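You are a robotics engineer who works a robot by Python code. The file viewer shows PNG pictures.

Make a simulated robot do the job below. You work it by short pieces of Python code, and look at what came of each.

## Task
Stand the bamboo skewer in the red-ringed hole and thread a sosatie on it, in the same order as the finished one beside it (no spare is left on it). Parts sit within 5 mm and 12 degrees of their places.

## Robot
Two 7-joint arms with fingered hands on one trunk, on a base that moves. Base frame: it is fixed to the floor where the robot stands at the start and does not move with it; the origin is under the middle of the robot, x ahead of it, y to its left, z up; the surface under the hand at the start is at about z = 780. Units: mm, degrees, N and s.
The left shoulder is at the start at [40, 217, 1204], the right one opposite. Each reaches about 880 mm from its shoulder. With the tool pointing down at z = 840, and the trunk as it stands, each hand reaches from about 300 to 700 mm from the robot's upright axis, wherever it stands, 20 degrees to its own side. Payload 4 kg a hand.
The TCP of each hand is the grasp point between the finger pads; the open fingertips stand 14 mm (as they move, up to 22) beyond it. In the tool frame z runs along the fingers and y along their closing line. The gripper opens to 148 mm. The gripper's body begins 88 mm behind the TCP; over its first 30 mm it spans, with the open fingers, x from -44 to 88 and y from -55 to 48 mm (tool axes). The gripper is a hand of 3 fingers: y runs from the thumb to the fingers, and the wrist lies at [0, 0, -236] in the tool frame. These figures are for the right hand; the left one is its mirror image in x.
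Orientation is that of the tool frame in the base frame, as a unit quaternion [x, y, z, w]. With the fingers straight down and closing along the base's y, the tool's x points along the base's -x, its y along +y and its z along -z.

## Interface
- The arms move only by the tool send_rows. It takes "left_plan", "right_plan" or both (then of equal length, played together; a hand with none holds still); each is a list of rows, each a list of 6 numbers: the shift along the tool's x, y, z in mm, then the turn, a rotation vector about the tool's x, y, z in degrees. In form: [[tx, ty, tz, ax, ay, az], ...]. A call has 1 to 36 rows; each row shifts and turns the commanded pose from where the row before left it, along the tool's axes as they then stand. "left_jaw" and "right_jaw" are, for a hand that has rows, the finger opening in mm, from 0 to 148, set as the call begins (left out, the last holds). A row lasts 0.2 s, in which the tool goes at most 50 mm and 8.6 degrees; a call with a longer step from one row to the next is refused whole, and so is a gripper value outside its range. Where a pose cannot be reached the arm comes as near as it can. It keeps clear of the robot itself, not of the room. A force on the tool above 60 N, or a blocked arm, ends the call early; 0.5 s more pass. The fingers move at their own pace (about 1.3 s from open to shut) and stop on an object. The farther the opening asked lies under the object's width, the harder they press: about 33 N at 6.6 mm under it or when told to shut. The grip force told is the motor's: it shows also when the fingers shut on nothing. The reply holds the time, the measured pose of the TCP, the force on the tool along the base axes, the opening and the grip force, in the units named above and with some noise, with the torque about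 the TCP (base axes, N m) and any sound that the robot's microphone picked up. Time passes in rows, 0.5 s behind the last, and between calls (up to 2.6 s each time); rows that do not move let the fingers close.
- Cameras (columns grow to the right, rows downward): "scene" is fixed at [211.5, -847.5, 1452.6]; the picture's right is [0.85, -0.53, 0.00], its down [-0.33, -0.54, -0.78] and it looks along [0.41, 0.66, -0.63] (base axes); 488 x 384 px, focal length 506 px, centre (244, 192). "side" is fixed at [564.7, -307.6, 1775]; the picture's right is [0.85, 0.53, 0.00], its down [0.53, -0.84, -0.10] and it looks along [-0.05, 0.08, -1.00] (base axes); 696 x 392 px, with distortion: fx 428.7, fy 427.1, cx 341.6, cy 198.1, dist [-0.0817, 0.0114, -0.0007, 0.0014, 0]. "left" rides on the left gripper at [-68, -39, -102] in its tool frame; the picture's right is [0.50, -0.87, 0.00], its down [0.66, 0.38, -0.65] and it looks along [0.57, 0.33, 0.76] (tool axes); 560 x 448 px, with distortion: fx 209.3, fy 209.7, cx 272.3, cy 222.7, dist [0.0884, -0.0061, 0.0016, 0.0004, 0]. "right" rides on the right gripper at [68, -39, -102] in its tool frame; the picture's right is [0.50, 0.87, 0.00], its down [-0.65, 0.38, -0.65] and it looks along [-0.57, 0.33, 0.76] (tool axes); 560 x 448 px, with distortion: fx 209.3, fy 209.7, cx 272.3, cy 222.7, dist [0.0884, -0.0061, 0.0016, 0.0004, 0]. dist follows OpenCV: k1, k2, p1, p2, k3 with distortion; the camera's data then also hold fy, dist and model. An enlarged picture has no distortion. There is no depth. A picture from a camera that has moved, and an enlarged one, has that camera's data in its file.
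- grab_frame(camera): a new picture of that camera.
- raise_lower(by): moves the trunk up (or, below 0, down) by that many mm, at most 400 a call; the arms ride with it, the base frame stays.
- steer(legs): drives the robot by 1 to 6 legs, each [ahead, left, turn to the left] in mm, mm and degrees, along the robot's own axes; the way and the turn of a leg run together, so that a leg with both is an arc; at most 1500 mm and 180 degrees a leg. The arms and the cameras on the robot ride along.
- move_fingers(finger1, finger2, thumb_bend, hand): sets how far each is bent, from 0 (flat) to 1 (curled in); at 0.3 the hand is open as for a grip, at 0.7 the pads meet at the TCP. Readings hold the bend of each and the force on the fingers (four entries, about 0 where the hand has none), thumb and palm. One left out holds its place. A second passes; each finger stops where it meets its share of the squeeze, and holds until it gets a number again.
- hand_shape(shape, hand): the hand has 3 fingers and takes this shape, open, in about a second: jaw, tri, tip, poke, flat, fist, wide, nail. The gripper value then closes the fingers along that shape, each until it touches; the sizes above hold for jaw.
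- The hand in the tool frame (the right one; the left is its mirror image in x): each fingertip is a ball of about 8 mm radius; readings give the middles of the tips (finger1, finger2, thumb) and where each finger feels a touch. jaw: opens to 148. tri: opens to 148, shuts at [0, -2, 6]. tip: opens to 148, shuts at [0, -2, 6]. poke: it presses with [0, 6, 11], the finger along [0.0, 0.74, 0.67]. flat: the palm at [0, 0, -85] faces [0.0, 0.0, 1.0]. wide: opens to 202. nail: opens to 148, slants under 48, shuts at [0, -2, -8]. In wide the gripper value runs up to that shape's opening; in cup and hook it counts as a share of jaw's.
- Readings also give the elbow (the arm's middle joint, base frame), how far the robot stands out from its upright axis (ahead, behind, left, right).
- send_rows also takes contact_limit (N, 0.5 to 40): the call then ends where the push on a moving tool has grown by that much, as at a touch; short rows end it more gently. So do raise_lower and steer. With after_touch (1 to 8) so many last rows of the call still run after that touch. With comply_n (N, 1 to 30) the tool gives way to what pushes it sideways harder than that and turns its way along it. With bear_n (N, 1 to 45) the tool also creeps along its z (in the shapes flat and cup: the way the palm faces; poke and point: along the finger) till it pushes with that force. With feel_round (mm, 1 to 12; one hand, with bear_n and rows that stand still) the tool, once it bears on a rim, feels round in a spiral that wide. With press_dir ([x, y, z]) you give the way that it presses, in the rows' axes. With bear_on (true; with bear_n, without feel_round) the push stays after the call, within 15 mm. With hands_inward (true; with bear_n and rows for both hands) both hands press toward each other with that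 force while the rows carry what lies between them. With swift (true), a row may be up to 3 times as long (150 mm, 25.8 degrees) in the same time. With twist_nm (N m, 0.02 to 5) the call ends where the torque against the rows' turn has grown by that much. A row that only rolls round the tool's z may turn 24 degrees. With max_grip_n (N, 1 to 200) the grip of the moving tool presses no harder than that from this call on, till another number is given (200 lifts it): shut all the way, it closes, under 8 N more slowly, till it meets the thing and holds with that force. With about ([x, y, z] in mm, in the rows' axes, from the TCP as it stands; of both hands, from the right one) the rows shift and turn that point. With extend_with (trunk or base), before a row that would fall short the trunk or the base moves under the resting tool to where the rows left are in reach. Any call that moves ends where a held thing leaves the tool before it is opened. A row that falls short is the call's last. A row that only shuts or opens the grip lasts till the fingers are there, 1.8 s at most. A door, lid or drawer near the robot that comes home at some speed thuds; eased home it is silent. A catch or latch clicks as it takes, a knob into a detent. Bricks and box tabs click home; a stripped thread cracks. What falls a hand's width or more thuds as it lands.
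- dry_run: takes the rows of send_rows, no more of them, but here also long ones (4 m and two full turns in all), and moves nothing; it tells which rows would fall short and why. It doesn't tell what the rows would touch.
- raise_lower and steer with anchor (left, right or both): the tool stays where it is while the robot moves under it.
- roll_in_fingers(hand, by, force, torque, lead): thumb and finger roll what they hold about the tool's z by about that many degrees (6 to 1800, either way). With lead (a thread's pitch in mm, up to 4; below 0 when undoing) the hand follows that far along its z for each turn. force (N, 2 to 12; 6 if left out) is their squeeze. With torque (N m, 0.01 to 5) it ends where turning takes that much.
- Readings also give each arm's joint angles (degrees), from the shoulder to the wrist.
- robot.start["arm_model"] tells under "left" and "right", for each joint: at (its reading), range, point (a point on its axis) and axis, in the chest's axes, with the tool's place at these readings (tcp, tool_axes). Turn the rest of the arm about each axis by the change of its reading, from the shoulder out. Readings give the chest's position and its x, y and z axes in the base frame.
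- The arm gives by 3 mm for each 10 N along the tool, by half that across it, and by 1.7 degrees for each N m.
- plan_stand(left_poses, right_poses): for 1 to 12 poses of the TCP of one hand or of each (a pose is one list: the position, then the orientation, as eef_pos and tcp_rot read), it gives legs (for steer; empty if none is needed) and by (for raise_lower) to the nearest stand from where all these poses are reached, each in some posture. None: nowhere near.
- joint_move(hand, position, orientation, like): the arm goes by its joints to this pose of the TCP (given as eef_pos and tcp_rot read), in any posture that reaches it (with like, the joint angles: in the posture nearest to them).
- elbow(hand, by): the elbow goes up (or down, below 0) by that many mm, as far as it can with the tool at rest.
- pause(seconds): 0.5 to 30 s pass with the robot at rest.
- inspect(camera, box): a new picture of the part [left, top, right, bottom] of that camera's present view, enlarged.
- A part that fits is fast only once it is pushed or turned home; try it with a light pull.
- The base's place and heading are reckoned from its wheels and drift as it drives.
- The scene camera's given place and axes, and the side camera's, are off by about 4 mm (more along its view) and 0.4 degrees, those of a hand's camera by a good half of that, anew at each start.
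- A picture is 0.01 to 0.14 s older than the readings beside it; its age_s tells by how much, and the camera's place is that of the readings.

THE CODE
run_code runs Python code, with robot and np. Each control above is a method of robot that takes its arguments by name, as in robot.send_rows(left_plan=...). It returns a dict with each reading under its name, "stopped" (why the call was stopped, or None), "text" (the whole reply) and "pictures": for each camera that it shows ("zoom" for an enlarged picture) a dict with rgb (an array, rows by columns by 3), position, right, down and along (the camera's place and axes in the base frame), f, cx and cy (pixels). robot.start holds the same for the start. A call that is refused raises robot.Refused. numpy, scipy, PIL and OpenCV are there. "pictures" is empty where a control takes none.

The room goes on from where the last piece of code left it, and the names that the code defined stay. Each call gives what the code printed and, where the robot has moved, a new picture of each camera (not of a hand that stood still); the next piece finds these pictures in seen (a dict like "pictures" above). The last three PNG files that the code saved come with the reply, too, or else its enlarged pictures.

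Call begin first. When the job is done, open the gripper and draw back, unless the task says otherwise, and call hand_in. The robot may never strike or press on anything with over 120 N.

Request:
begin()

```text
The code runs in /workdir/runs/start0.
time: 0.0
left_eef_pos: [451.0, -39.7, 1122.0]
left_tcp_rot: [-0.002, 1.0, 0.0, 0.0]
left_force: [-0.4, 0.2, 0.1]
left_moment: [-0.03, 0.04, 0.01]
left_gripper_width: 148.2
left_grasp_force: 0.1
left_shape: jaw
left_bend: [0.3, 0.3, 0.3]
left_finger forces: [0.0, 0.0, 0.0, 0.0, 0.0, 0.0]
left_fingertips: [[-70.8, 40.1, 6.0], [71.5, 41.0, 6.2], [-0.5, -82.5, 5.4]]
left_joint angles: [106.7, 7.3, -84.1, 89.3, -114.9, 121.0, -47.3]
left_elbow: [389.5, 232.7, 1312.4]
right_eef_pos: [326.9, -407.2, 1068.5]
right_tcp_rot: [0.0, 1.0, 0.001, 0.0]
right_force: [0.0, 0.9, 0.6]
right_moment: [-0.01, 0.02, -0.02]
right_gripper_width: 147.8
right_grasp_force: 0.0
right_shape: jaw
right_bend: [0.3, 0.3, 0.3]
right_finger forces: [0.0, 0.1, 0.0, 0.1, 0.0, 0.0]
right_fingertips: [[70.4, 40.9, 6.3], [-71.1, 41.6, 6.2], [-0.1, -82.2, 5.9]]
right_joint angles: [-4.7, 123.6, -0.1, 126.0, -86.9, 79.0, 99.7]
right_elbow: [86.3, -521.2, 1402.3]
trunk travel left (down, up): [-375.0, 131.0]
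robot x, y, heading: [1.5, 0.7, 0.2]
stands out: [546.0, 276.0, 289.0, 604.0]
chest position: [5.9, -2.0, 1204.0]
chest axes: [[1.0, 0.0, -0.0037], [0.0, 1.0, 0.0019], [0.0037, -0.0019, 1.0]]
at 0 s; pictures: scene, right, left, side
```

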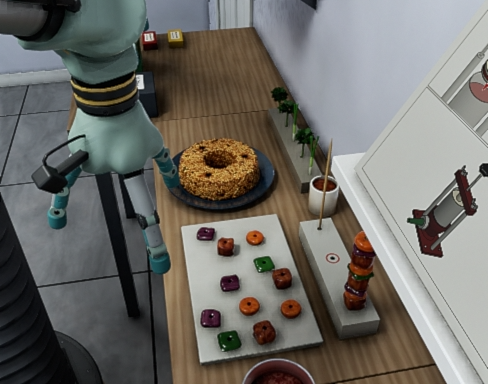

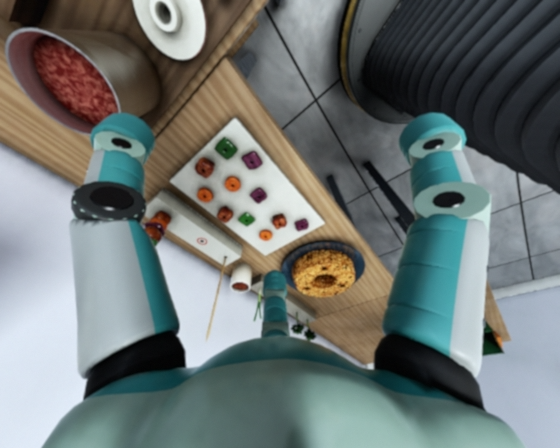

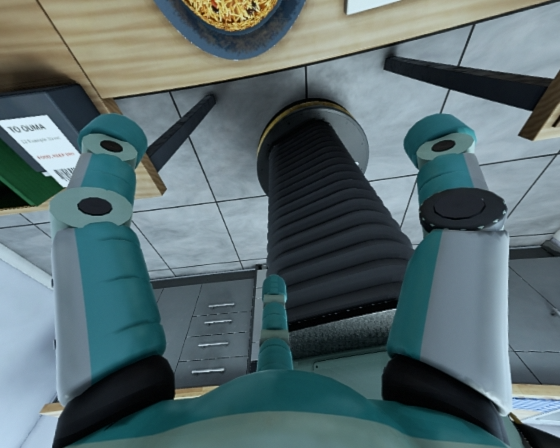

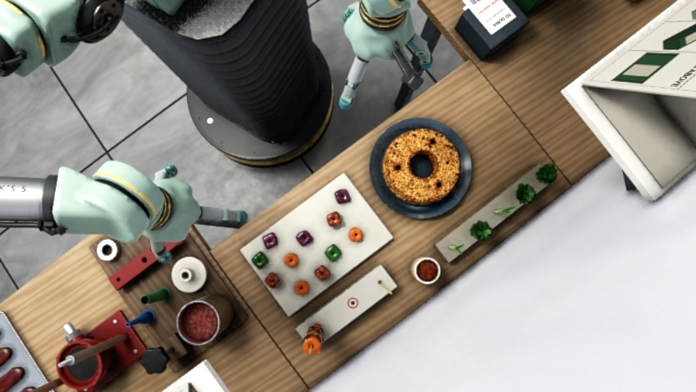

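```python
import numpy as np, cv2
from PIL import Image
print(robot.start.keys())
for k,v in robot.start['pictures'].items():
    print(k,{a:b for a,b in v.items() if a!='rgb'})
print(robot.start['arm_model'])
r=robot.inspect(camera='scene',box=[290,200,400,340])
r=robot.inspect(camera='scene',box=[170,200,330,370])
r=robot.inspect(camera='side',box=[230,160,420,370])
print(r['text'])
```

```text
dict_keys(['stopped', 'text', 'time', 'left_eef_pos', 'left_tcp_rot', 'left_force', 'left_moment', 'left_gripper_width', 'left_grasp_force', 'left_shape', 'left_bend', 'left_finger forces', 'left_fingertips', 'left_joint angles', 'left_elbow', 'right_eef_pos', 'right_tcp_rot', 'right_force', 'right_moment', 'right_gripper_width', 'right_grasp_force', 'right_shape', 'right_bend', 'right_finger forces', 'right_fingertips', 'right_joint angles', 'right_elbow', 'trunk travel left (down, up)', 'robot x, y, heading', 'stands out', 'chest position', 'chest axes', 'pictures', 'arm_model'])
scene {'position': array([ 211.5, -847.5, 1452.6]), 'right': array([ 0.8496, -0.5274,  0.    ]), 'down': array([-0.3322, -0.5352, -0.7767]), 'along': array([ 0.4096,  0.6599, -0.6299]), 'f': 506.5, 'cx': 244.0, 'cy': 192.0, 'age_s': 0.014}
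right {'position': array([ 258.5, -447. , 1168.5]), 'right': array([-4.992e-01,  8.665e-01,  2.000e-04]), 'down': array([0.6555, 0.3774, 0.6542]), 'along': array([ 0.5668,  0.3267, -0.7563]), 'f': 209.3, 'cx': 272.3, 'cy': 222.7, 'fy': 209.7, 'dist': array([ 0.0884, -0.0061,  0.0016,  0.0004,  0.    ]), 'model': 'radial', 'age_s': 0.025}
left {'position': array([ 519.8,  -78.7, 1223.4]), 'right': array([-0.4979, -0.8673,  0.0011]), 'down': array([-0.6544,  0.3765,  0.6557]), 'along': array([-0.569 ,  0.3257, -0.755 ]), 'f': 209.3, 'cx': 272.3, 'cy': 222.7, 'fy': 209.7, 'dist': array([ 0.0884, -0.0061,  0.0016,  0.0004,  0.    ]), 'model': 'radial', 'age_s': 0.032}
side {'position': array([ 564.7, -307.6, 1775. ]), 'right': array([0.8456, 0.5338, 0.    ]), 'down': array([ 0.5313, -0.8415, -0.0981]), 'along': array([-0.0523,  0.0829, -0.9952]), 'f': 428.7, 'cx': 341.6, 'cy': 198.1, 'fy': 427.1, 'dist': array([-0.0817,  0.0114, -0.0007,  0.0014,  0.    ]), 'model': 'radial', 'age_s': 0.03}
{'left': {'at': [106.73, 7.26, -84.11, 89.33, -114.93, 120.97, -47.28], 'range': [[-66.0, 170.0], [-23.0, 147.0], [-147.0, 147.0], [2.0, 144.0], [-164.0, 164.0], [-164.0, 164.0], [-172.0, 172.0]], 'point': [[35.5, 148.7, 0.7], [35.5, 218.9, 0.5], [139.5, 232.8, 32.2], [384.8, 235.5, 110.1], [422.3, 152.2, 131.2], [441.5, -33.9, 157.7], [441.8, -34.1, 102.7]], 'axis': [[0.0, -1.0, 0.0019], [-0.2914, 0.0018, 0.9566], [-0.9489, -0.1268, -0.2888], [0.3022, -0.1036, -0.9476], [-0.1014, 0.9849, -0.14], [0.5832, 0.6391, 0.5014], [-0.0062, 0.0038, 1.0]], 'slides': [False, False, False, False, False, False, False], 'tcp': [442.9, -34.8, -78.0], 'tool_axes': [[-1.0, -0.0019, -0.0062], [-0.0019, 1.0, -0.0038], [0.0062, -0.0038, -1.0]]}, 'right': {'at': [-4.72, 123.57, -0.11, 125.97, -86.95, 78.98, 99.7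], 'range': [[-66.0, 170.0], [-23.0, 147.0], [-147.0, 147.0], [2.0, 144.0], [-164.0, 164.0], [-164.0, 164.0], [-172.0, 172.0]], 'point': [[35.5, -144.1, 1.2], [35.5, -214.2, 1.4], [40.3, -305.4, 62.0], [81.3, -518.2, 200.9], [169.4, -495.1, 178.3], [317.0, -403.0, 104.7], [317.4, -403.1, 49.7]], 'axis': [[0.0, -1.0, 0.0019], [-0.9969, 0.0002, 0.0785], [0.0434, -0.8321, 0.5529], [0.0673, 0.5546, 0.8294], [0.7812, 0.4878, -0.3896], [-0.1428, 0.8525, -0.5029], [0.0063, -0.0021, -1.0]], 'slides': [False, False, False, False, False, False, False], 'tcp': [318.5, -403.5, -130.9], 'tool_axes': [[-1.0, -0.0001, -0.0063], [-0.0001, 1.0, -0.0021], [0.0063, -0.0021, -1.0]]}}
1.81 times; it has an f, cx and cy of its own
at 0 s; pictures: 002_zoom.png, 003_zoom.png, 004_zoom.png
```

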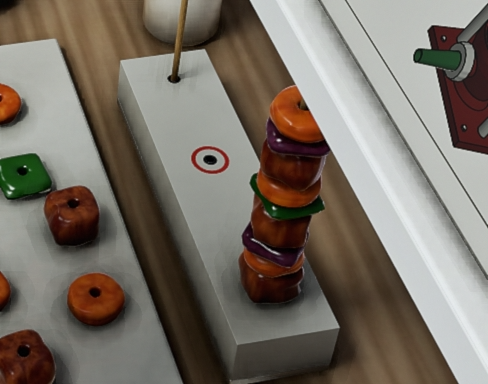

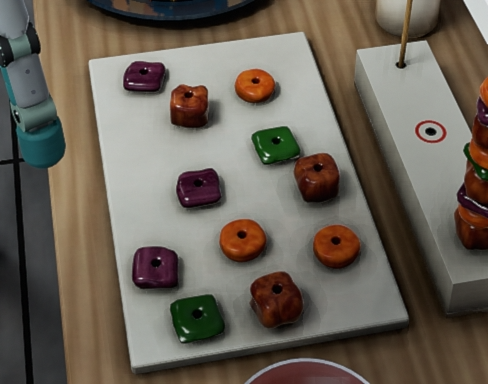

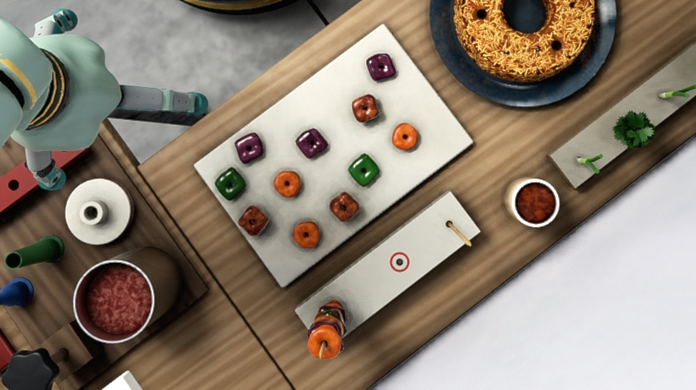

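```python
r1=robot.inspect(camera='scene',box=[320,225,400,315])
r2=robot.inspect(camera='scene',box=[270,130,390,240])
r3=robot.inspect(camera='right',box=[125,170,265,350])
for r in (r1,r2,r3):
    print({a:b for a,b in r['pictures']['zoom'].items() if a!='rgb'}, r['pictures']['zoom']['rgb'].shape)
```

```text
{'position': array([ 211.5, -847.5, 1452.6]), 'right': array([ 0.8496, -0.5274,  0.    ]), 'down': array([-0.3322, -0.5352, -0.7767]), 'along': array([ 0.4096,  0.6599, -0.6299]), 'f': 2161.2, 'cx': -250.9, 'cy': -140.8, 'age_s': 0.014} (384, 488, 3)
{'position': array([ 211.5, -847.5, 1452.6]), 'right': array([ 0.8496, -0.5274,  0.    ]), 'down': array([-0.3322, -0.5352, -0.7767]), 'along': array([ 0.4096,  0.6599, -0.6299]), 'f': 1768.2, 'cx': -56.2, 'cy': 216.4, 'age_s': 0.014} (384, 488, 3)
{'position': array([ 258.5, -447. , 1168.5]), 'right': array([-4.992e-01,  8.665e-01,  2.000e-04]), 'down': array([0.6555, 0.3774, 0.6542]), 'along': array([ 0.5668,  0.3267, -0.7563]), 'f': 531.5, 'cx': 468.6, 'cy': 132.9, 'age_s': 0.025} (445, 560, 3)
at 0 s; pictures: 005_zoom.png, 006_zoom.png, 007_zoom.png
```

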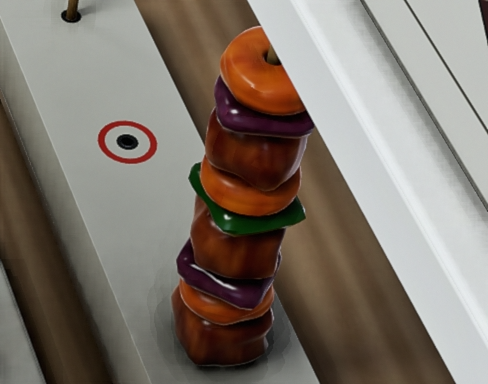

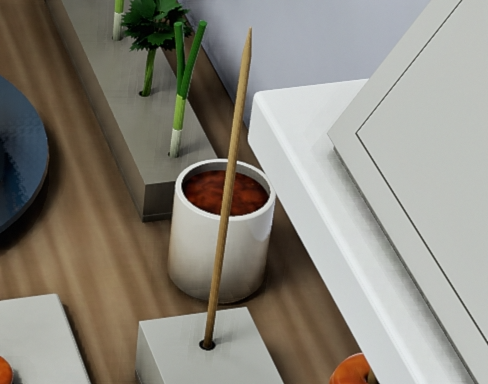

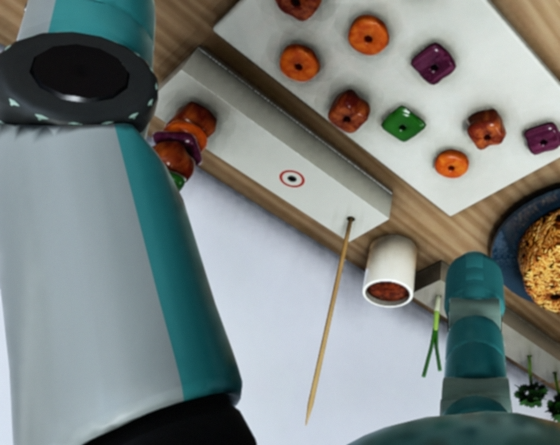

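```python
from scipy.spatial.transform import Rotation as Rot
np.set_printoptions(precision=1,suppress=True,linewidth=150)
def ray(p,u,v):
    if 'dist' in p and p.get('dist') is not None:
        K=np.array([[p['f'],0,p['cx']],[0,p.get('fy',p['f']),p['cy']],[0,0,1.]])
        x,y=cv2.undistortPointsIter(np.array([[[u,v]]],float),K,np.array(p['dist'],float),None,None,(3,100,1e-9))[0,0]
    else:
        x=(u-p['cx'])/p['f']; y=(v-p['cy'])/p.get('fy',p['f'])
    d=x*np.array(p['right'])+y*np.array(p['down'])+np.array(p['along'])
    return np.array(p['position'],float),d/np.linalg.norm(d)
def proj(p,X):
    X=np.atleast_2d(np.array(X,float))-p['position']
    c=np.stack([X@p['right'],X@p['down'],X@p['along']],1)
    K=np.array([[p['f'],0,p['cx']],[0,p.get('fy',p['f']),p['cy']],[0,0,1.]])
    d=np.array(p['dist'],float) if p.get('dist') is not None else np.zeros(5)
    return cv2.projectPoints(c,np.zeros(3),np.zeros(3),K,d)[0].reshape(-1,2)
def tri(*obs):
    A=np.zeros((3,3));b=np.zeros(3);rs=[]
    for p,u,v in obs:
        o,d=ray(p,u,v);M=np.eye(3)-np.outer(d,d);A+=M;b+=M@o;rs.append((o,M))
    X=np.linalg.solve(A,b)
    return X,np.array([np.linalg.norm(M@(X-o)) for o,M in rs])
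def onz(p,u,v,z):
    o,d=ray(p,u,v);return o+d*(z-o[2])/d[2]
def save(p,name,s=1):
    im=p['rgb'] if isinstance(p,dict) else p
    if s!=1: im=cv2.resize(im,None,fx=s,fy=s,interpolation=cv2.INTER_CUBIC)
    Image.fromarray(im).save(name)
def zoom(cam,box):
    return robot.inspect(camera=cam,box=[int(round(b)) for b in box])['pictures']['zoom']
S0=robot.start['pictures']
zA=zoom('scene',[170,200,330,370]); zB=zoom('side',[230,160,420,370])
z1=r1['pictures']['zoom'];z2=r2['pictures']['zoom'];z3=r3['pictures']['zoom']
print('red',tri((z1,127,142),(zB,399.5,262),(z3,291.5,178.5)))
print('skew hole',tri((z2,207,345),(zB,449,224.5),(z3,350.5,218.5)))
print('skew tip',tri((z2,250,28),(zB,470,245),(z3,307,425)))
P={'o1':((144,70),(381,66)),'m1':((189,94),(365,107)),'a1':((255,80),(405,136)),'p1':((276,140),(364,169)),'m2':((318,168),(344,206)),'o2':((199,181),(311,143)),'a2':((243,235),(287,183)),'a3':((337,240),(306,235)),'o3':((156,262),(248,147)),'m3':((277,289),(252,221)),'p2':((198,313),(230,183))}
for k,(a,b) in P.items():
    print(k,tri((zA,*a),(zB,*b)))
for a,b in [((89,60),(385,24)),((303,33),(473,142)),((409,320),(287,287)),((133,368),(194,165))]:
    print('board',tri((zA,*a),(zB,*b)))
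```

```text
red (array([ 660.6, -412.1,  812.6]), array([1. , 0.7, 1. ]))
skew hole (array([ 687.6, -341.6,  812.6]), array([1. , 0.9, 1.4]))
skew tip (array([ 690.1, -340.3, 1009.8]), array([1.1, 0.8, 1.5]))
o1 (array([ 513.9, -221.7,  798.1]), array([1.4, 1.4]))
m1 (array([ 525.2, -276.8,  810.5]), array([1.5, 1.5]))
a1 (array([ 586.1, -280.1,  797.6]), array([1.1, 1.1]))
p1 (array([ 565. , -342.5,  794.6]), array([1.6, 1.6]))
m2 (array([ 568.4, -393.2,  808.6]), array([1.6, 1.6]))
o2 (array([ 491.4, -350.1,  798.7]), array([1.1, 1.1]))
a2 (array([ 493.1, -408.2,  796.4]), array([1.5, 1.5]))
a3 (array([ 547.2, -448.6,  798.1]), array([0.9, 0.9]))
o3 (array([ 428. , -396.8,  797.8]), array([1.8, 1.8]))
m3 (array([ 482.6, -468. ,  810.5]), array([1., 1.]))
p2 (array([ 432.9, -446.4,  794.8]), array([1.6, 1.6]))
board (array([ 487.8, -171.1,  782.2]), array([0.6, 0.6]))
board (array([ 663.1, -239.8,  782.7]), array([0.7, 0.7]))
board (array([ 560.6, -517.8,  777. ]), array([0.1, 0.1]))
board (array([ 379.8, -453.2,  782.6]), array([1., 1.]))
at 0 s; pictures: 008_zoom.png, 009_zoom.png
```

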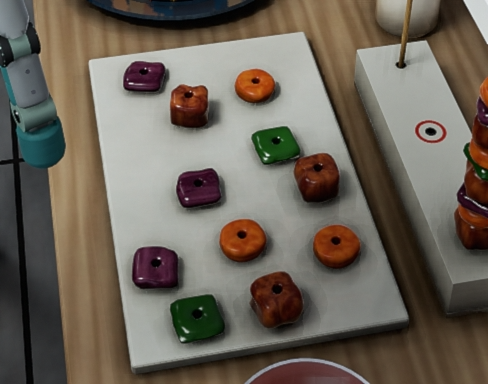

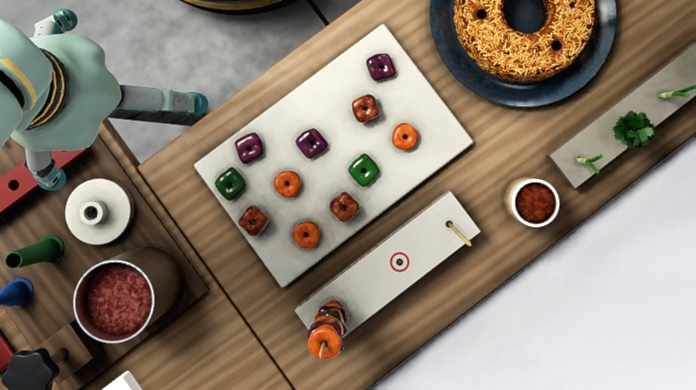

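```python
sc,sd=S0['scene'],S0['side']
print('shelf corner',tri((sc,333,157),(sd,205,361)))
for uv in [(470,61),(208,249),(570,186),(310,390),(300,185),(440,290)]:
    print(uv,onz(sd,*uv,772))
print('finished tip',tri((zB,320,357),(z1,285,30)))
print('finished top', tri((zB,324,343),(z1,272,55)))
print('block corners',[onz(zB,*uv,812.6) for uv in [(449,191),(481,232),(294,309)]])
print('cup',tri((z2,225,188),(zB,536,202)))
print('bowl',onz(sd,198,322,900), tri((sd,198,322),(S0['right'],62,80)))
def pose(pos,R): return list(map(float,pos))+list(map(float,R.as_quat()))
Rd=Rot.from_quat([0,1,0,0])
ps=[pose([688,-341,960],Rd),pose([688,-341,1030],Rd),pose([660,-412,1040],Rd),pose([430,-400,790],Rd),pose([586,-280,790],Rd)]
print(robot.plan_stand(right_poses=ps)['text'])
save(sd,'a.png',2)
```

```text
shelf corner (array([ 494.6, -552.8, 1171.8]), array([0.5, 0.5]))
(470, 61) [597.5 232.7 772. ]
(208, 249) [ 311.1 -493.5  772. ]
(570, 186) [961.5  94.2 772. ]
(310, 390) [ 687.3 -637.8  772. ]
(300, 185) [ 412.3 -250.1  772. ]
(440, 290) [ 819.7 -284.2  772. ]
finished tip (array([ 623.9, -513.4,  976.2]), array([3.2, 3.2]))
finished top (array([ 623.8, -506.4,  958.9]), array([0.2, 0.2]))
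block corners [array([ 666.1, -308. ,  812.6]), array([ 725. , -329.2,  812.6]), array([ 582.1, -527.6,  812.6])]
cup (array([ 758.8, -264.3,  837.2]), array([1., 1.]))
bowl [ 407.6 -604.8  900. ] (array([ 405.1, -610.3,  892.6]), array([3., 3.]))
legs: [[150.0, 0.0, 0.0]]
by: 0.0
at 0 s; pictures: scene, side, a.png
```

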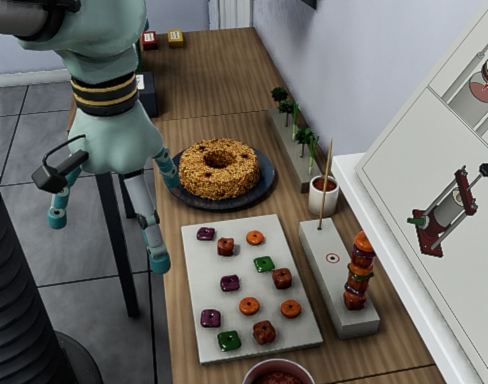

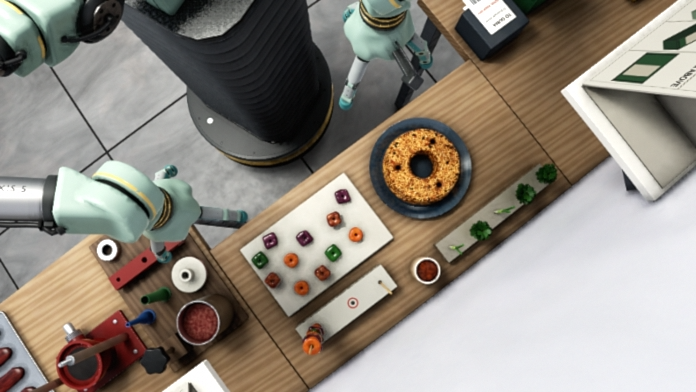

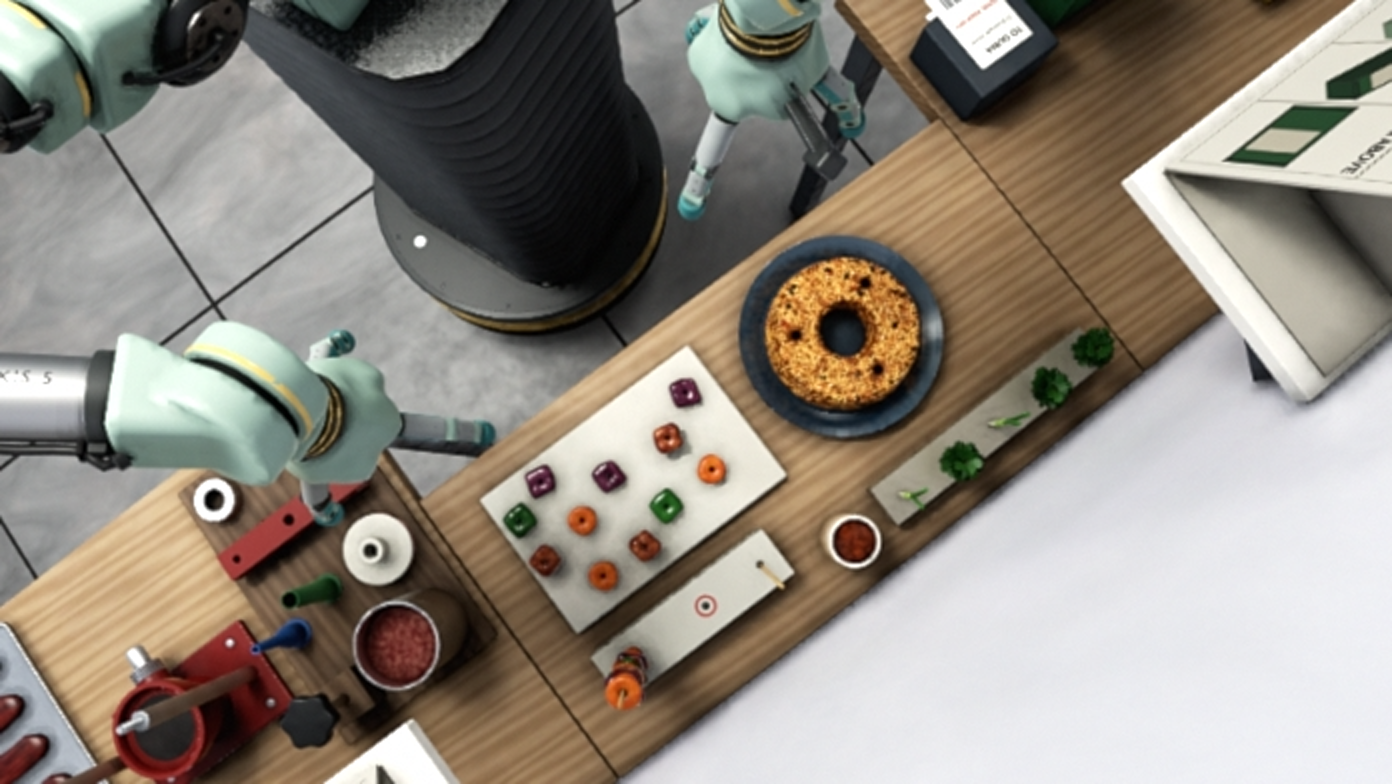

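```python
import time
ang=np.radians(-21.5); nv=np.array([np.cos(ang),np.sin(ang),0]); tv=np.array([-np.sin(ang),np.cos(ang),0])
def nt(p): p=np.array(p,float); return np.array([p@nv,p@tv,p[2]])
def W(n,t,z): return n*nv+t*tv+np.array([0,0,z])
L=S0['left'];Rr=S0['right']
for uv in [(210,100),(388,62)]: print('leg',nt(onz(L,*uv,0)))
for uv in [(335,178),(368,165)]: print('legR',nt(onz(Rr,*uv,0)))
print('leg scene',nt(onz(sc,133,317,0)))
for uv in [(420,0),(470,61),(208,249),(190,224),(90,240),(0,305),(562,92)]: print(uv,nt(onz(sd,*uv,780)))
print('left shelf',nt(onz(sd,562,92,1172)))
print('left corner',nt(onz(L,165,195,780)),nt(onz(L,520,130,780)))
print('column',[nt(onz(sd,*uv,z)) for uv,z in [((275,142),150),((218,36),1000),((250,10),1000)]])
save(L,'a.png',2);save(Rr,'b.png',2)
```

```text
leg [313.6 461.5   0. ]
leg [ 327.6 -380.     0. ]
legR [504.2 425.6   0. ]
legR [318.1 469.4   0. ]
leg scene [323.1 439.    0. ]
(420, 0) [272.7 430.5 780. ]
(470, 61) [471.9 431.4 780. ]
(208, 249) [ 471.6 -343.   780. ]
(190, 224) [ 398.3 -344.5  780. ]
(90, 240) [ 285.8 -565.   780. ]
(0, 305) [ 280.9 -843.   780. ]
(562, 92) [666.9 569.4 780. ]
left shelf [ 655.5  313.8 1172. ]
left corner [259.8 421.3 780. ] [ 292.7 -322.6  780. ]
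column [array([179.8, -63.2, 150. ]), array([ 182. ,  -40.3, 1000. ]), array([ 174.9,   39.8, 1000. ])]
at 0 s; pictures: a.png, b.png
```

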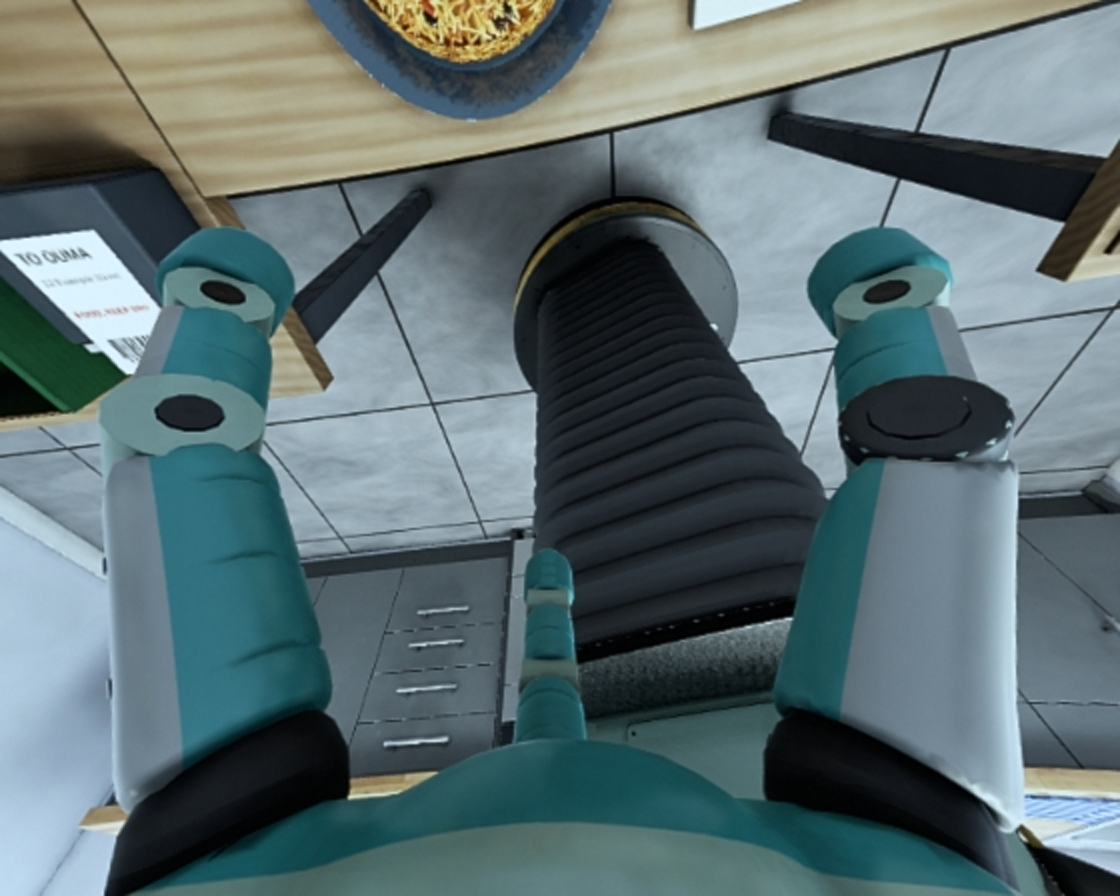

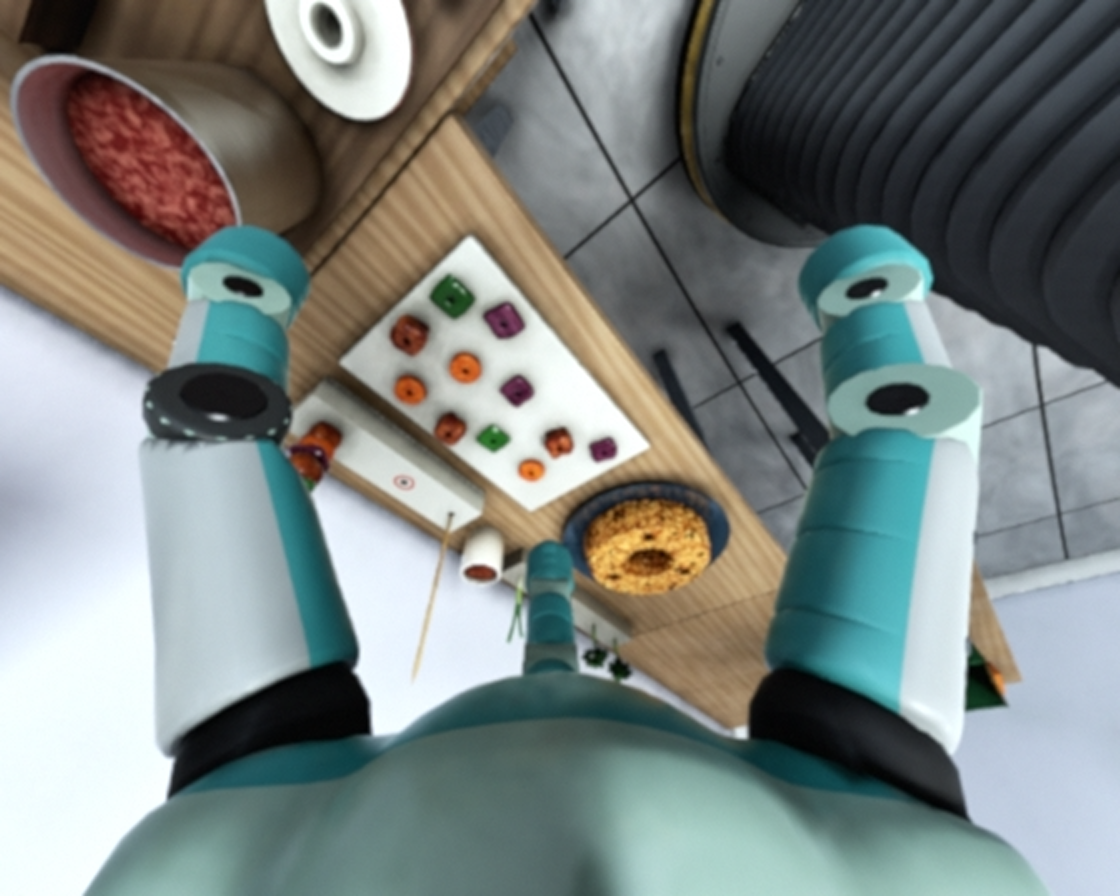

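```python
ST={'r':robot.start}
def upd(r):
    if 'right_eef_pos' in r: ST['r']=r
    return r
def cur(h):
    r=ST['r']; return np.array(r[h+'_eef_pos'],float),Rot.from_quat(r[h+'_tcp_rot'])
def mkrows(p0,R0,p1,R1,step=30,astep=7,nmin=1):
    p1=np.array(p1,float)
    rv=(R0.inv()*R1).as_rotvec()
    n=int(max(nmin,np.ceil(np.linalg.norm(p1-p0)/step),np.ceil(np.degrees(np.linalg.norm(rv))/astep)))
    rows=[]
    for i in range(n):
        Ri=R0*Rot.from_rotvec(rv*i/n)
        rows.append(list(map(float,Ri.inv().apply((p1-p0)/n)))+list(map(float,np.degrees(rv/n))))
    return rows
def show(r,h=None):
    for hh in ([h] if h else ['left','right']):
        R=Rot.from_quat(r[hh+'_tcp_rot'])
        print(hh,'ntz',nt(r[hh+'_eef_pos']),'z-ax',np.round(nt(R.apply([0,0,1]))*100,1),'F',nt(r[hh+'_force']),'w',r[hh+'_gripper_width'],'g',r[hh+'_grasp_force'],'elb',nt(r[hh+'_elbow']),'stop',r['stopped'])
def go(h,p,R=None,step=30,astep=7,jaw=None,hold=0,nmin=1,quiet=False,**kw):
    p0,R0=cur(h)
    if R is None: R=R0
    rows=mkrows(p0,R0,p,R,step,astep,nmin)+[[0.]*6]*hold
    while rows:
        a={h+'_plan':rows[:36]}; rows=rows[36:]
        if jaw is not None: a[h+'_jaw']=jaw
        r=upd(robot.send_rows(**a,**kw))
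        if r['stopped']: break
    if not quiet: show(r,h)
    return r
def dry(h,wps):
    p0,R0=cur(h);rows=[]
    for p,R in wps:
        rows+=mkrows(p0,R0,p,R,100,30);p0,R0=np.array(p,float),R
    print(robot.dry_run(**{h+'_plan':rows})['text'])
def Rdown(yaw):  # yaw about vertical, relative to the table frame
    return Rot.from_euler('z',yaw-21.5,degrees=True)*Rd
dry('left',[([340,170,1122],Rd)])
dry('right',[([340,-250,1122],Rd)])
r=go('left',[340,170,1122],Rd)
r=go('right',[340,-250,1122],Rd)
print(r['text'])
```

```text
every row is in reach
left fingertips at the last pose, as now bent (base frame): [[411.0, 213.0, 1116.0], [269.0, 213.0, 1116.0], [339.0, 90.0, 1116.0]]
every row is in reach
right fingertips at the last pose, as now bent (base frame): [[267.0, -208.0, 1117.0], [409.0, -208.0, 1117.0], [338.0, -331.0, 1117.0]]
left ntz [ 252.8  285.5 1121.6] z-ax [   0.    0. -100.] F [-0.1 -0.1  1.2] w 148.2 g 0.0 elb [ 124.7  527.4 1293.7] stop None
right ntz [ 409.8 -107.5 1120.4] z-ax [  -0.1    0.2 -100. ] F [ 0.7  0.2 -0.7] w 147.8 g 0.1 elb [ 323.8 -358.8 1459.3] stop None
time: 5.1
left_eef_pos: [339.4, 175.2, 1121.7]
left_tcp_rot: [-0.002, 1.0, 0.0, 0.0]
left_force: [-0.5, -1.1, 0.2]
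left_moment: [0.0, 0.02, 0.02]
left_gripper_width: 148.2
left_grasp_force: 0.1
left_shape: jaw
left_bend: [0.3, 0.3, 0.3]
left_finger forces: [0.0, 0.0, 0.1, 0.0, 0.1, 0.0]
left_fingertips: [[-70.8, 40.1, 6.0], [71.5, 41.0, 6.2], [-0.5, -82.5, 5.4]]
left_joint angles: [107.2, 43.2, -76.8, 129.9, -107.9, 125.0, -43.2]
left_elbow: [312.0, 446.4, 1294.4]
right_eef_pos: [341.9, -250.2, 1120.4]
right_tcp_rot: [0.0, 1.0, 0.001, 0.0]
right_force: [0.7, -0.1, -0.7]
right_moment: [-0.03, 0.0, 0.03]
right_gripper_width: 147.8
right_grasp_force: 0.1
right_shape: jaw
right_bend: [0.3, 0.3, 0.3]
right_finger forces: [0.0, 0.0, 0.1, 0.0, 0.1, 0.0]
right_fingertips: [[70.4, 40.9, 6.3], [-71.1, 41.6, 6.2], [-0.1, -82.2, 5.9]]
right_joint angles: [-22.3, 137.1, 34.5, 130.1, -75.4, 78.1, 123.6]
right_elbow: [169.8, -452.5, 1459.3]
right joints allow a turn about the tool's z of: [50.0, -290.0]
trunk travel left (down, up): [-375.0, 131.0]
robot x, y, heading: [1.5, 0.7, 0.2]
stands out: [435.0, 276.0, 515.0, 531.0]
chest position: [4.0, 0.2, 1204.2]
chest axes: [[1.0, 0.0, -0.0036], [0.0, 1.0, 0.0001], [0.0036, -0.0001, 1.0]]
at 5 s; pictures: scene, right, left, side
```

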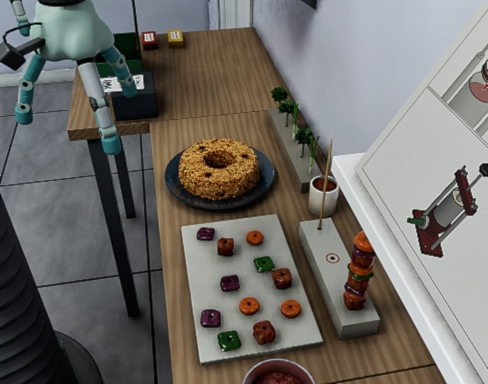

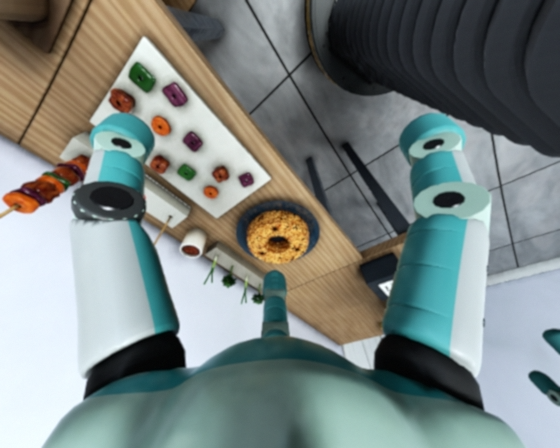

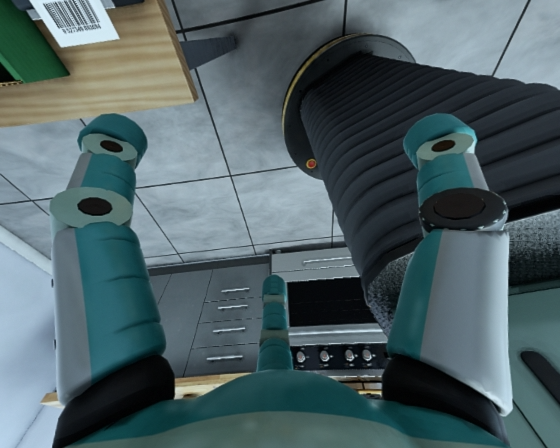

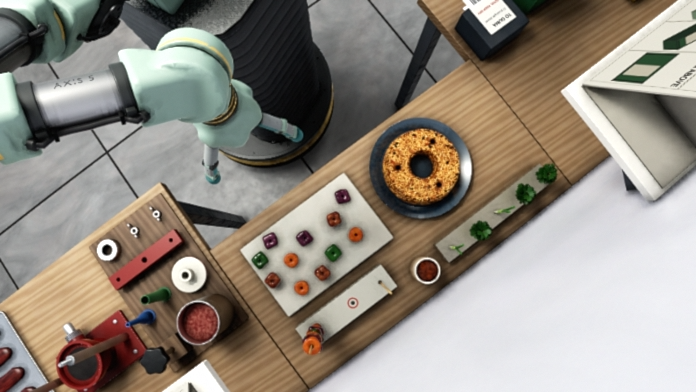

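```python
r=upd(robot.steer(legs=[[0,0,-21.7],[200,0,0]]))
print(r['text']);show(r)
```

```text
time: 8.6
left_eef_pos: [569.7, -40.2, 1122.0]
left_tcp_rot: [0.188, 0.982, 0.001, -0.002]
left_force: [-0.4, -0.2, 0.7]
left_moment: [0.0, -0.01, -0.01]
left_gripper_width: 148.2
left_grasp_force: 0.0
left_shape: jaw
left_bend: [0.3, 0.3, 0.3]
left_finger forces: [0.1, 0.1, 0.1, 0.0, 0.0, 0.0]
left_fingertips: [[-70.8, 40.1, 6.0], [71.5, 41.0, 6.2], [-0.5, -82.5, 5.4]]
left_joint angles: [107.2, 43.1, -76.9, 129.8, -107.9, 125.0, -43.2]
left_elbow: [642.0, 222.9, 1295.9]
right_eef_pos: [414.0, -433.6, 1122.5]
right_tcp_rot: [0.189, 0.982, 0.002, -0.002]
right_force: [-0.7, 0.7, 0.7]
right_moment: [-0.01, -0.01, 0.01]
right_gripper_width: 147.8
right_grasp_force: 0.0
right_shape: jaw
right_bend: [0.3, 0.3, 0.3]
right_finger forces: [0.0, 0.0, 0.0, 0.0, 0.1, 0.1]
right_fingertips: [[70.4, 40.9, 6.3], [-71.1, 41.6, 6.2], [-0.1, -82.2, 5.9]]
right_joint angles: [-22.3, 137.2, 34.6, 129.9, -75.2, 78.2, 123.4]
right_elbow: [175.7, -558.1, 1456.6]
trunk travel left (down, up): [-376.0, 130.0]
robot x, y, heading: [192.8, -75.2, -21.9]
stands out: [437.0, 276.0, 514.0, 530.0]
chest position: [192.8, -76.4, 1204.2]
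chest axes: [[0.9287, -0.3709, -0.005], [0.3709, 0.9287, 0.0002], [0.0046, -0.0021, 1.0]]
left ntz [ 544.8  171.4 1122. ] z-ax [  -0.4    0.1 -100. ] F [-0.3 -0.3  0.7] w 148.2 g 0.0 elb [ 515.6  442.7 1295.9] stop None
right ntz [ 544.1 -251.7 1122.5] z-ax [  -0.5    0.3 -100. ] F [-0.9  0.4  0.7] w 147.8 g 0.0 elb [ 368.  -454.9 1456.6] stop None
at 9 s; pictures: scene, right, left, side
```

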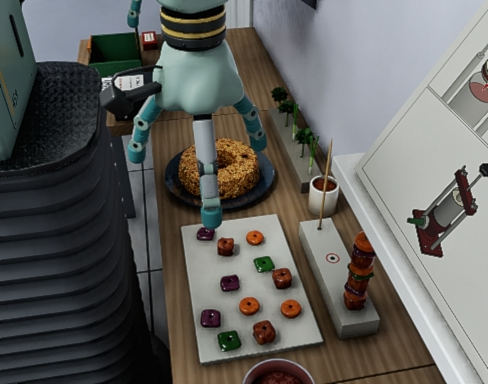

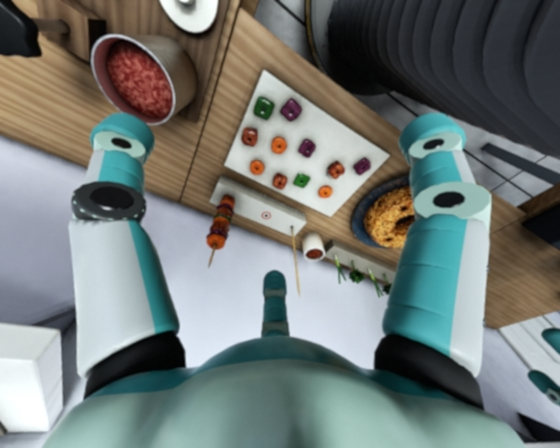

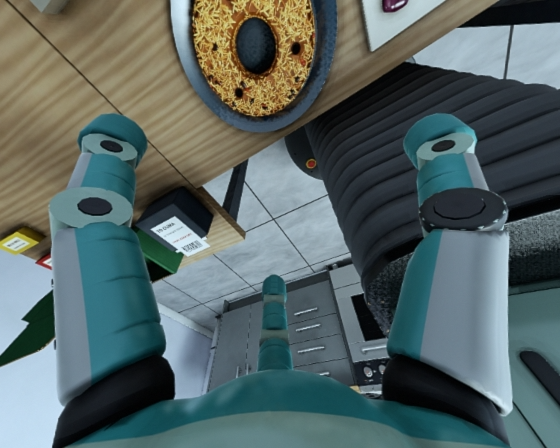

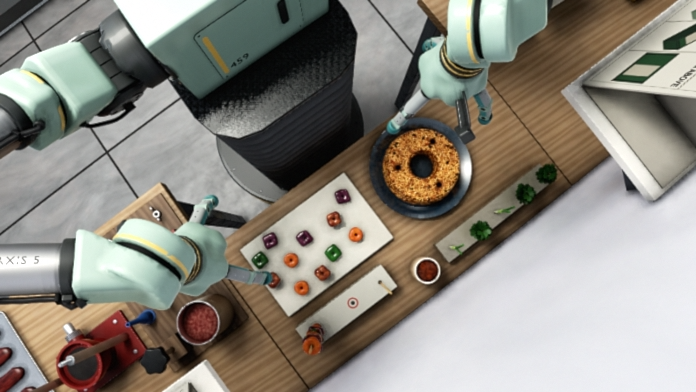

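```python
Z=[[0.]*6]
def fj(h,w,n=1,**kw):
    r=upd(robot.send_rows(**{h+'_plan':Z*n,h+'_jaw':w},**kw)); return r
def ft(r,h='right'):
    print(r[h+'_shape'],r[h+'_gripper_width'],r[h+'_grasp_force'],r[h+'_bend'],r[h+'_fingertips'],r[h+'_finger forces'])
for b in [0.2,0.4,0.5,0.6,0.65]:
    r=upd(robot.move_fingers(finger1=b,finger2=b,thumb_bend=b,hand='right'));ft(r)
r=upd(robot.move_fingers(finger1=0.4,finger2=0.4,thumb_bend=0.65,hand='right'))
for b in [0.7,0.75,0.8,0.9,1.0]:
    r=upd(robot.move_fingers(thumb_bend=b,hand='right'));ft(r)
r=upd(robot.move_fingers(thumb_bend=0.4,hand='right'))
for sh in ['tip','nail','jaw']:
    r=upd(robot.hand_shape(shape=sh,hand='right'))
    for w in [60,45,30,15,4]:
        r=fj('right',w,4);ft(r)
        if w==30: save(r['pictures']['right'],f'h_{sh}.png',2)
```

```text
fingers 146.3 0.1 [0.21, 0.21, 0.14] [[80.4, 45.9, -0.5], [-80.7, 45.7, 0.0], [0.5, -94.1, -0.4]] [0.1, 0.0, 0.0, 0.0, 0.0, 0.0]
fingers 102.1 0.0 [0.4, 0.4, 0.35] [[55.2, 30.8, 5.5], [-54.7, 30.9, 6.1], [-0.2, -72.0, 6.6]] [0.0, 0.0, 0.1, 0.0, 0.0, 0.0]
fingers 62.6 0.1 [0.5, 0.5, 0.5] [[39.3, 21.6, 5.4], [-39.4, 21.9, 5.5], [-0.1, -45.0, 5.9]] [0.0, 0.1, 0.0, 0.0, 0.0, 0.1]
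fingers 30.6 0.1 [0.6, 0.6, 0.6] [[22.7, 14.0, 5.5], [-22.8, 13.5, 5.5], [-0.2, -25.8, 5.7]] [0.0, 0.0, 0.0, 0.0, 0.0, 0.1]
fingers 15.1 0.1 [0.65, 0.65, 0.65] [[14.9, 9.1, 5.4], [-15.6, 9.1, 6.0], [-0.6, -17.0, 5.8]] [0.0, 0.0, 0.0, 0.0, 0.1, 0.0]
fingers 52.3 0.1 [0.4, 0.4, 0.7] [[54.5, 31.4, 5.7], [-54.4, 31.5, 5.7], [-0.6, -8.2, 6.6]] [0.0, 0.0, 0.1, 0.1, 0.0, 0.1]
fingers 48.2 0.0 [0.4, 0.4, 0.75] [[54.5, 31.4, 5.7], [-54.4, 31.5, 5.7], [-0.1, 1.3, -0.5]] [0.1, 0.0, 0.0, 0.0, 0.0, 0.1]
fingers 45.3 0.1 [0.4, 0.4, 0.83] [[54.5, 31.4, 5.7], [-54.4, 31.5, 5.7], [0.2, 9.6, -8.5]] [0.0, 0.0, 0.1, 0.0, 0.1, 0.0]
fingers 49.1 0.0 [0.4, 0.4, 0.94] [[54.5, 31.4, 5.7], [-54.4, 31.5, 5.7], [-0.4, 21.8, -25.9]] [0.0, 0.1, 0.0, 0.0, 0.0, 0.1]
fingers 57.8 0.0 [0.4, 0.4, 1.0] [[54.5, 31.4, 5.7], [-54.4, 31.5, 5.7], [-0.2, 27.0, -42.3]] [0.0, 0.0, 0.0, 0.0, 0.0, 0.0]
tip 59.8 0.0 [0.54, 0.54, 0.54] [[32.4, 18.8, 6.3], [-33.5, 19.3, 5.8], [0.4, -38.0, 6.1]] [0.1, 0.0, 0.0, 0.1, 0.0, 0.0]
tip 44.7 0.0 [0.58, 0.58, 0.58] [[25.5, 15.3, 5.6], [-26.1, 15.3, 5.6], [0.5, -30.3, 5.2]] [0.1, 0.0, 0.0, 0.0, 0.0, 0.0]
tip 29.3 0.0 [0.62, 0.62, 0.62] [[19.1, 10.8, 6.1], [-18.1, 11.4, 5.9], [0.1, -22.9, 6.1]] [0.0, 0.1, 0.0, 0.0, 0.1, 0.0]
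Traceback (most recent call last):
  File "code8", line 17, in <module>
    if w==30: save(r['pictures']['right'],f'h_{sh}.png',2)
                   ~~~~~~~~~~~~~^^^^^^^^^
KeyError: 'right'
at 28 s; pictures: scene, right, side
```

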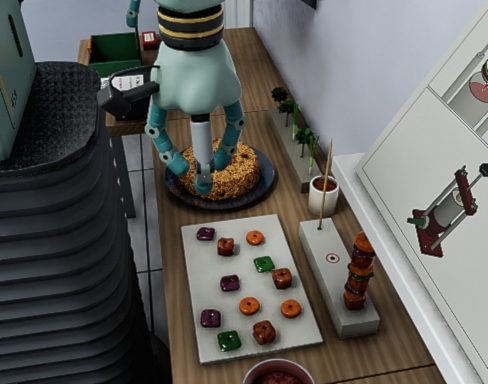

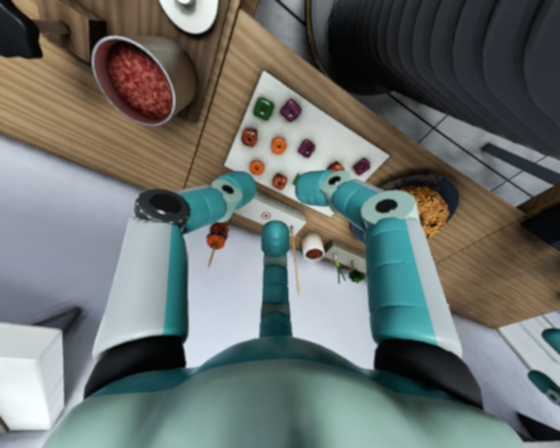

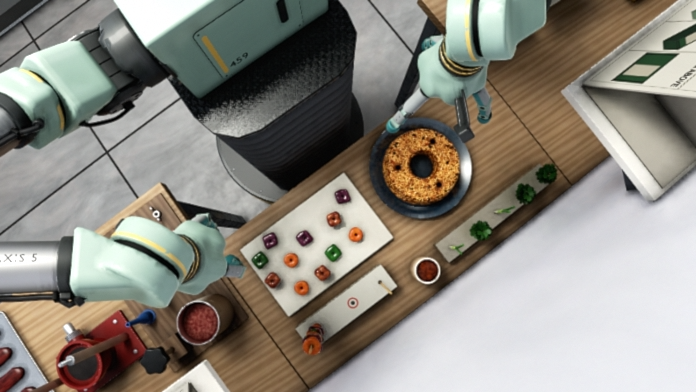

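```python
def grab(c): return robot.grab_frame(camera=c)['pictures'][c]
ims=[]
for sh in ['tip','nail','jaw']:
    r=upd(robot.hand_shape(shape=sh,hand='right'))
    row=[]
    for w in [40,28,4]:
        r=fj('right',w,4);ft(r)
        if w in (28,4):
            row.append(zoom('scene',[130,80,270,220])['rgb'][:,52:436])
            row.append(cv2.resize(zoom('right',[180,130,380,330])['rgb'][:,56:504],(384,384)))
    ims.append(np.hstack(row))
save(np.vstack(ims),'a.png')
```

```text
tip 39.6 0.1 [0.59, 0.59, 0.59] [[23.6, 14.5, 6.6], [-23.6, 13.9, 5.1], [0.8, -27.2, 5.8]] [0.0, 0.1, 0.1, 0.0, 0.0, 0.0]
tip 28.2 0.1 [0.63, 0.63, 0.62] [[18.5, 11.2, 7.0], [-19.4, 11.0, 5.7], [0.5, -21.7, 5.9]] [0.0, 0.0, 0.1, 0.0, 0.0, 0.0]
tip 4.2 0.1 [0.69, 0.69, 0.69] [[9.1, 5.6, 6.4], [-8.7, 4.0, 5.9], [-0.4, -10.2, 7.0]] [0.1, 0.0, 0.0, 0.1, 0.0, 0.1]
nail 38.8 0.2 [0.64, 0.64, 0.52] [[24.0, 13.8, -7.1], [-24.6, 13.6, -7.8], [0.3, -28.6, -8.1]] [0.0, 0.1, 0.1, 0.1, 0.0, 0.0]
nail 27.6 0.1 [0.68, 0.68, 0.56] [[18.0, 10.7, -7.6], [-19.7, 10.7, -7.7], [0.2, -21.8, -8.5]] [0.0, 0.0, 0.1, 0.0, 0.0, 0.1]
nail 3.9 0.0 [0.74, 0.74, 0.62] [[8.2, 5.5, -8.8], [-9.1, 5.8, -8.6], [-0.6, -10.4, -8.0]] [0.0, 0.1, 0.0, 0.0, 0.0, 0.1]
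jaw 40.0 0.0 [0.59, 0.59, 0.59] [[24.3, 13.6, 4.7], [-24.2, 13.9, 5.8], [0.2, -28.3, 5.4]] [0.0, 0.0, 0.0, 0.0, 0.0, 0.1]
jaw 27.9 0.1 [0.62, 0.62, 0.62] [[18.9, 10.9, 6.4], [-19.0, 11.9, 5.9], [0.0, -22.4, 6.2]] [0.1, 0.0, 0.1, 0.1, 0.0, 0.1]
jaw 3.9 0.1 [0.69, 0.69, 0.69] [[8.7, 4.6, 6.8], [-7.8, 4.9, 5.3], [0.0, -9.8, 6.2]] [0.0, 0.1, 0.0, 0.1, 0.0, 0.1]
at 49 s; pictures: scene, right, side, a.png
```

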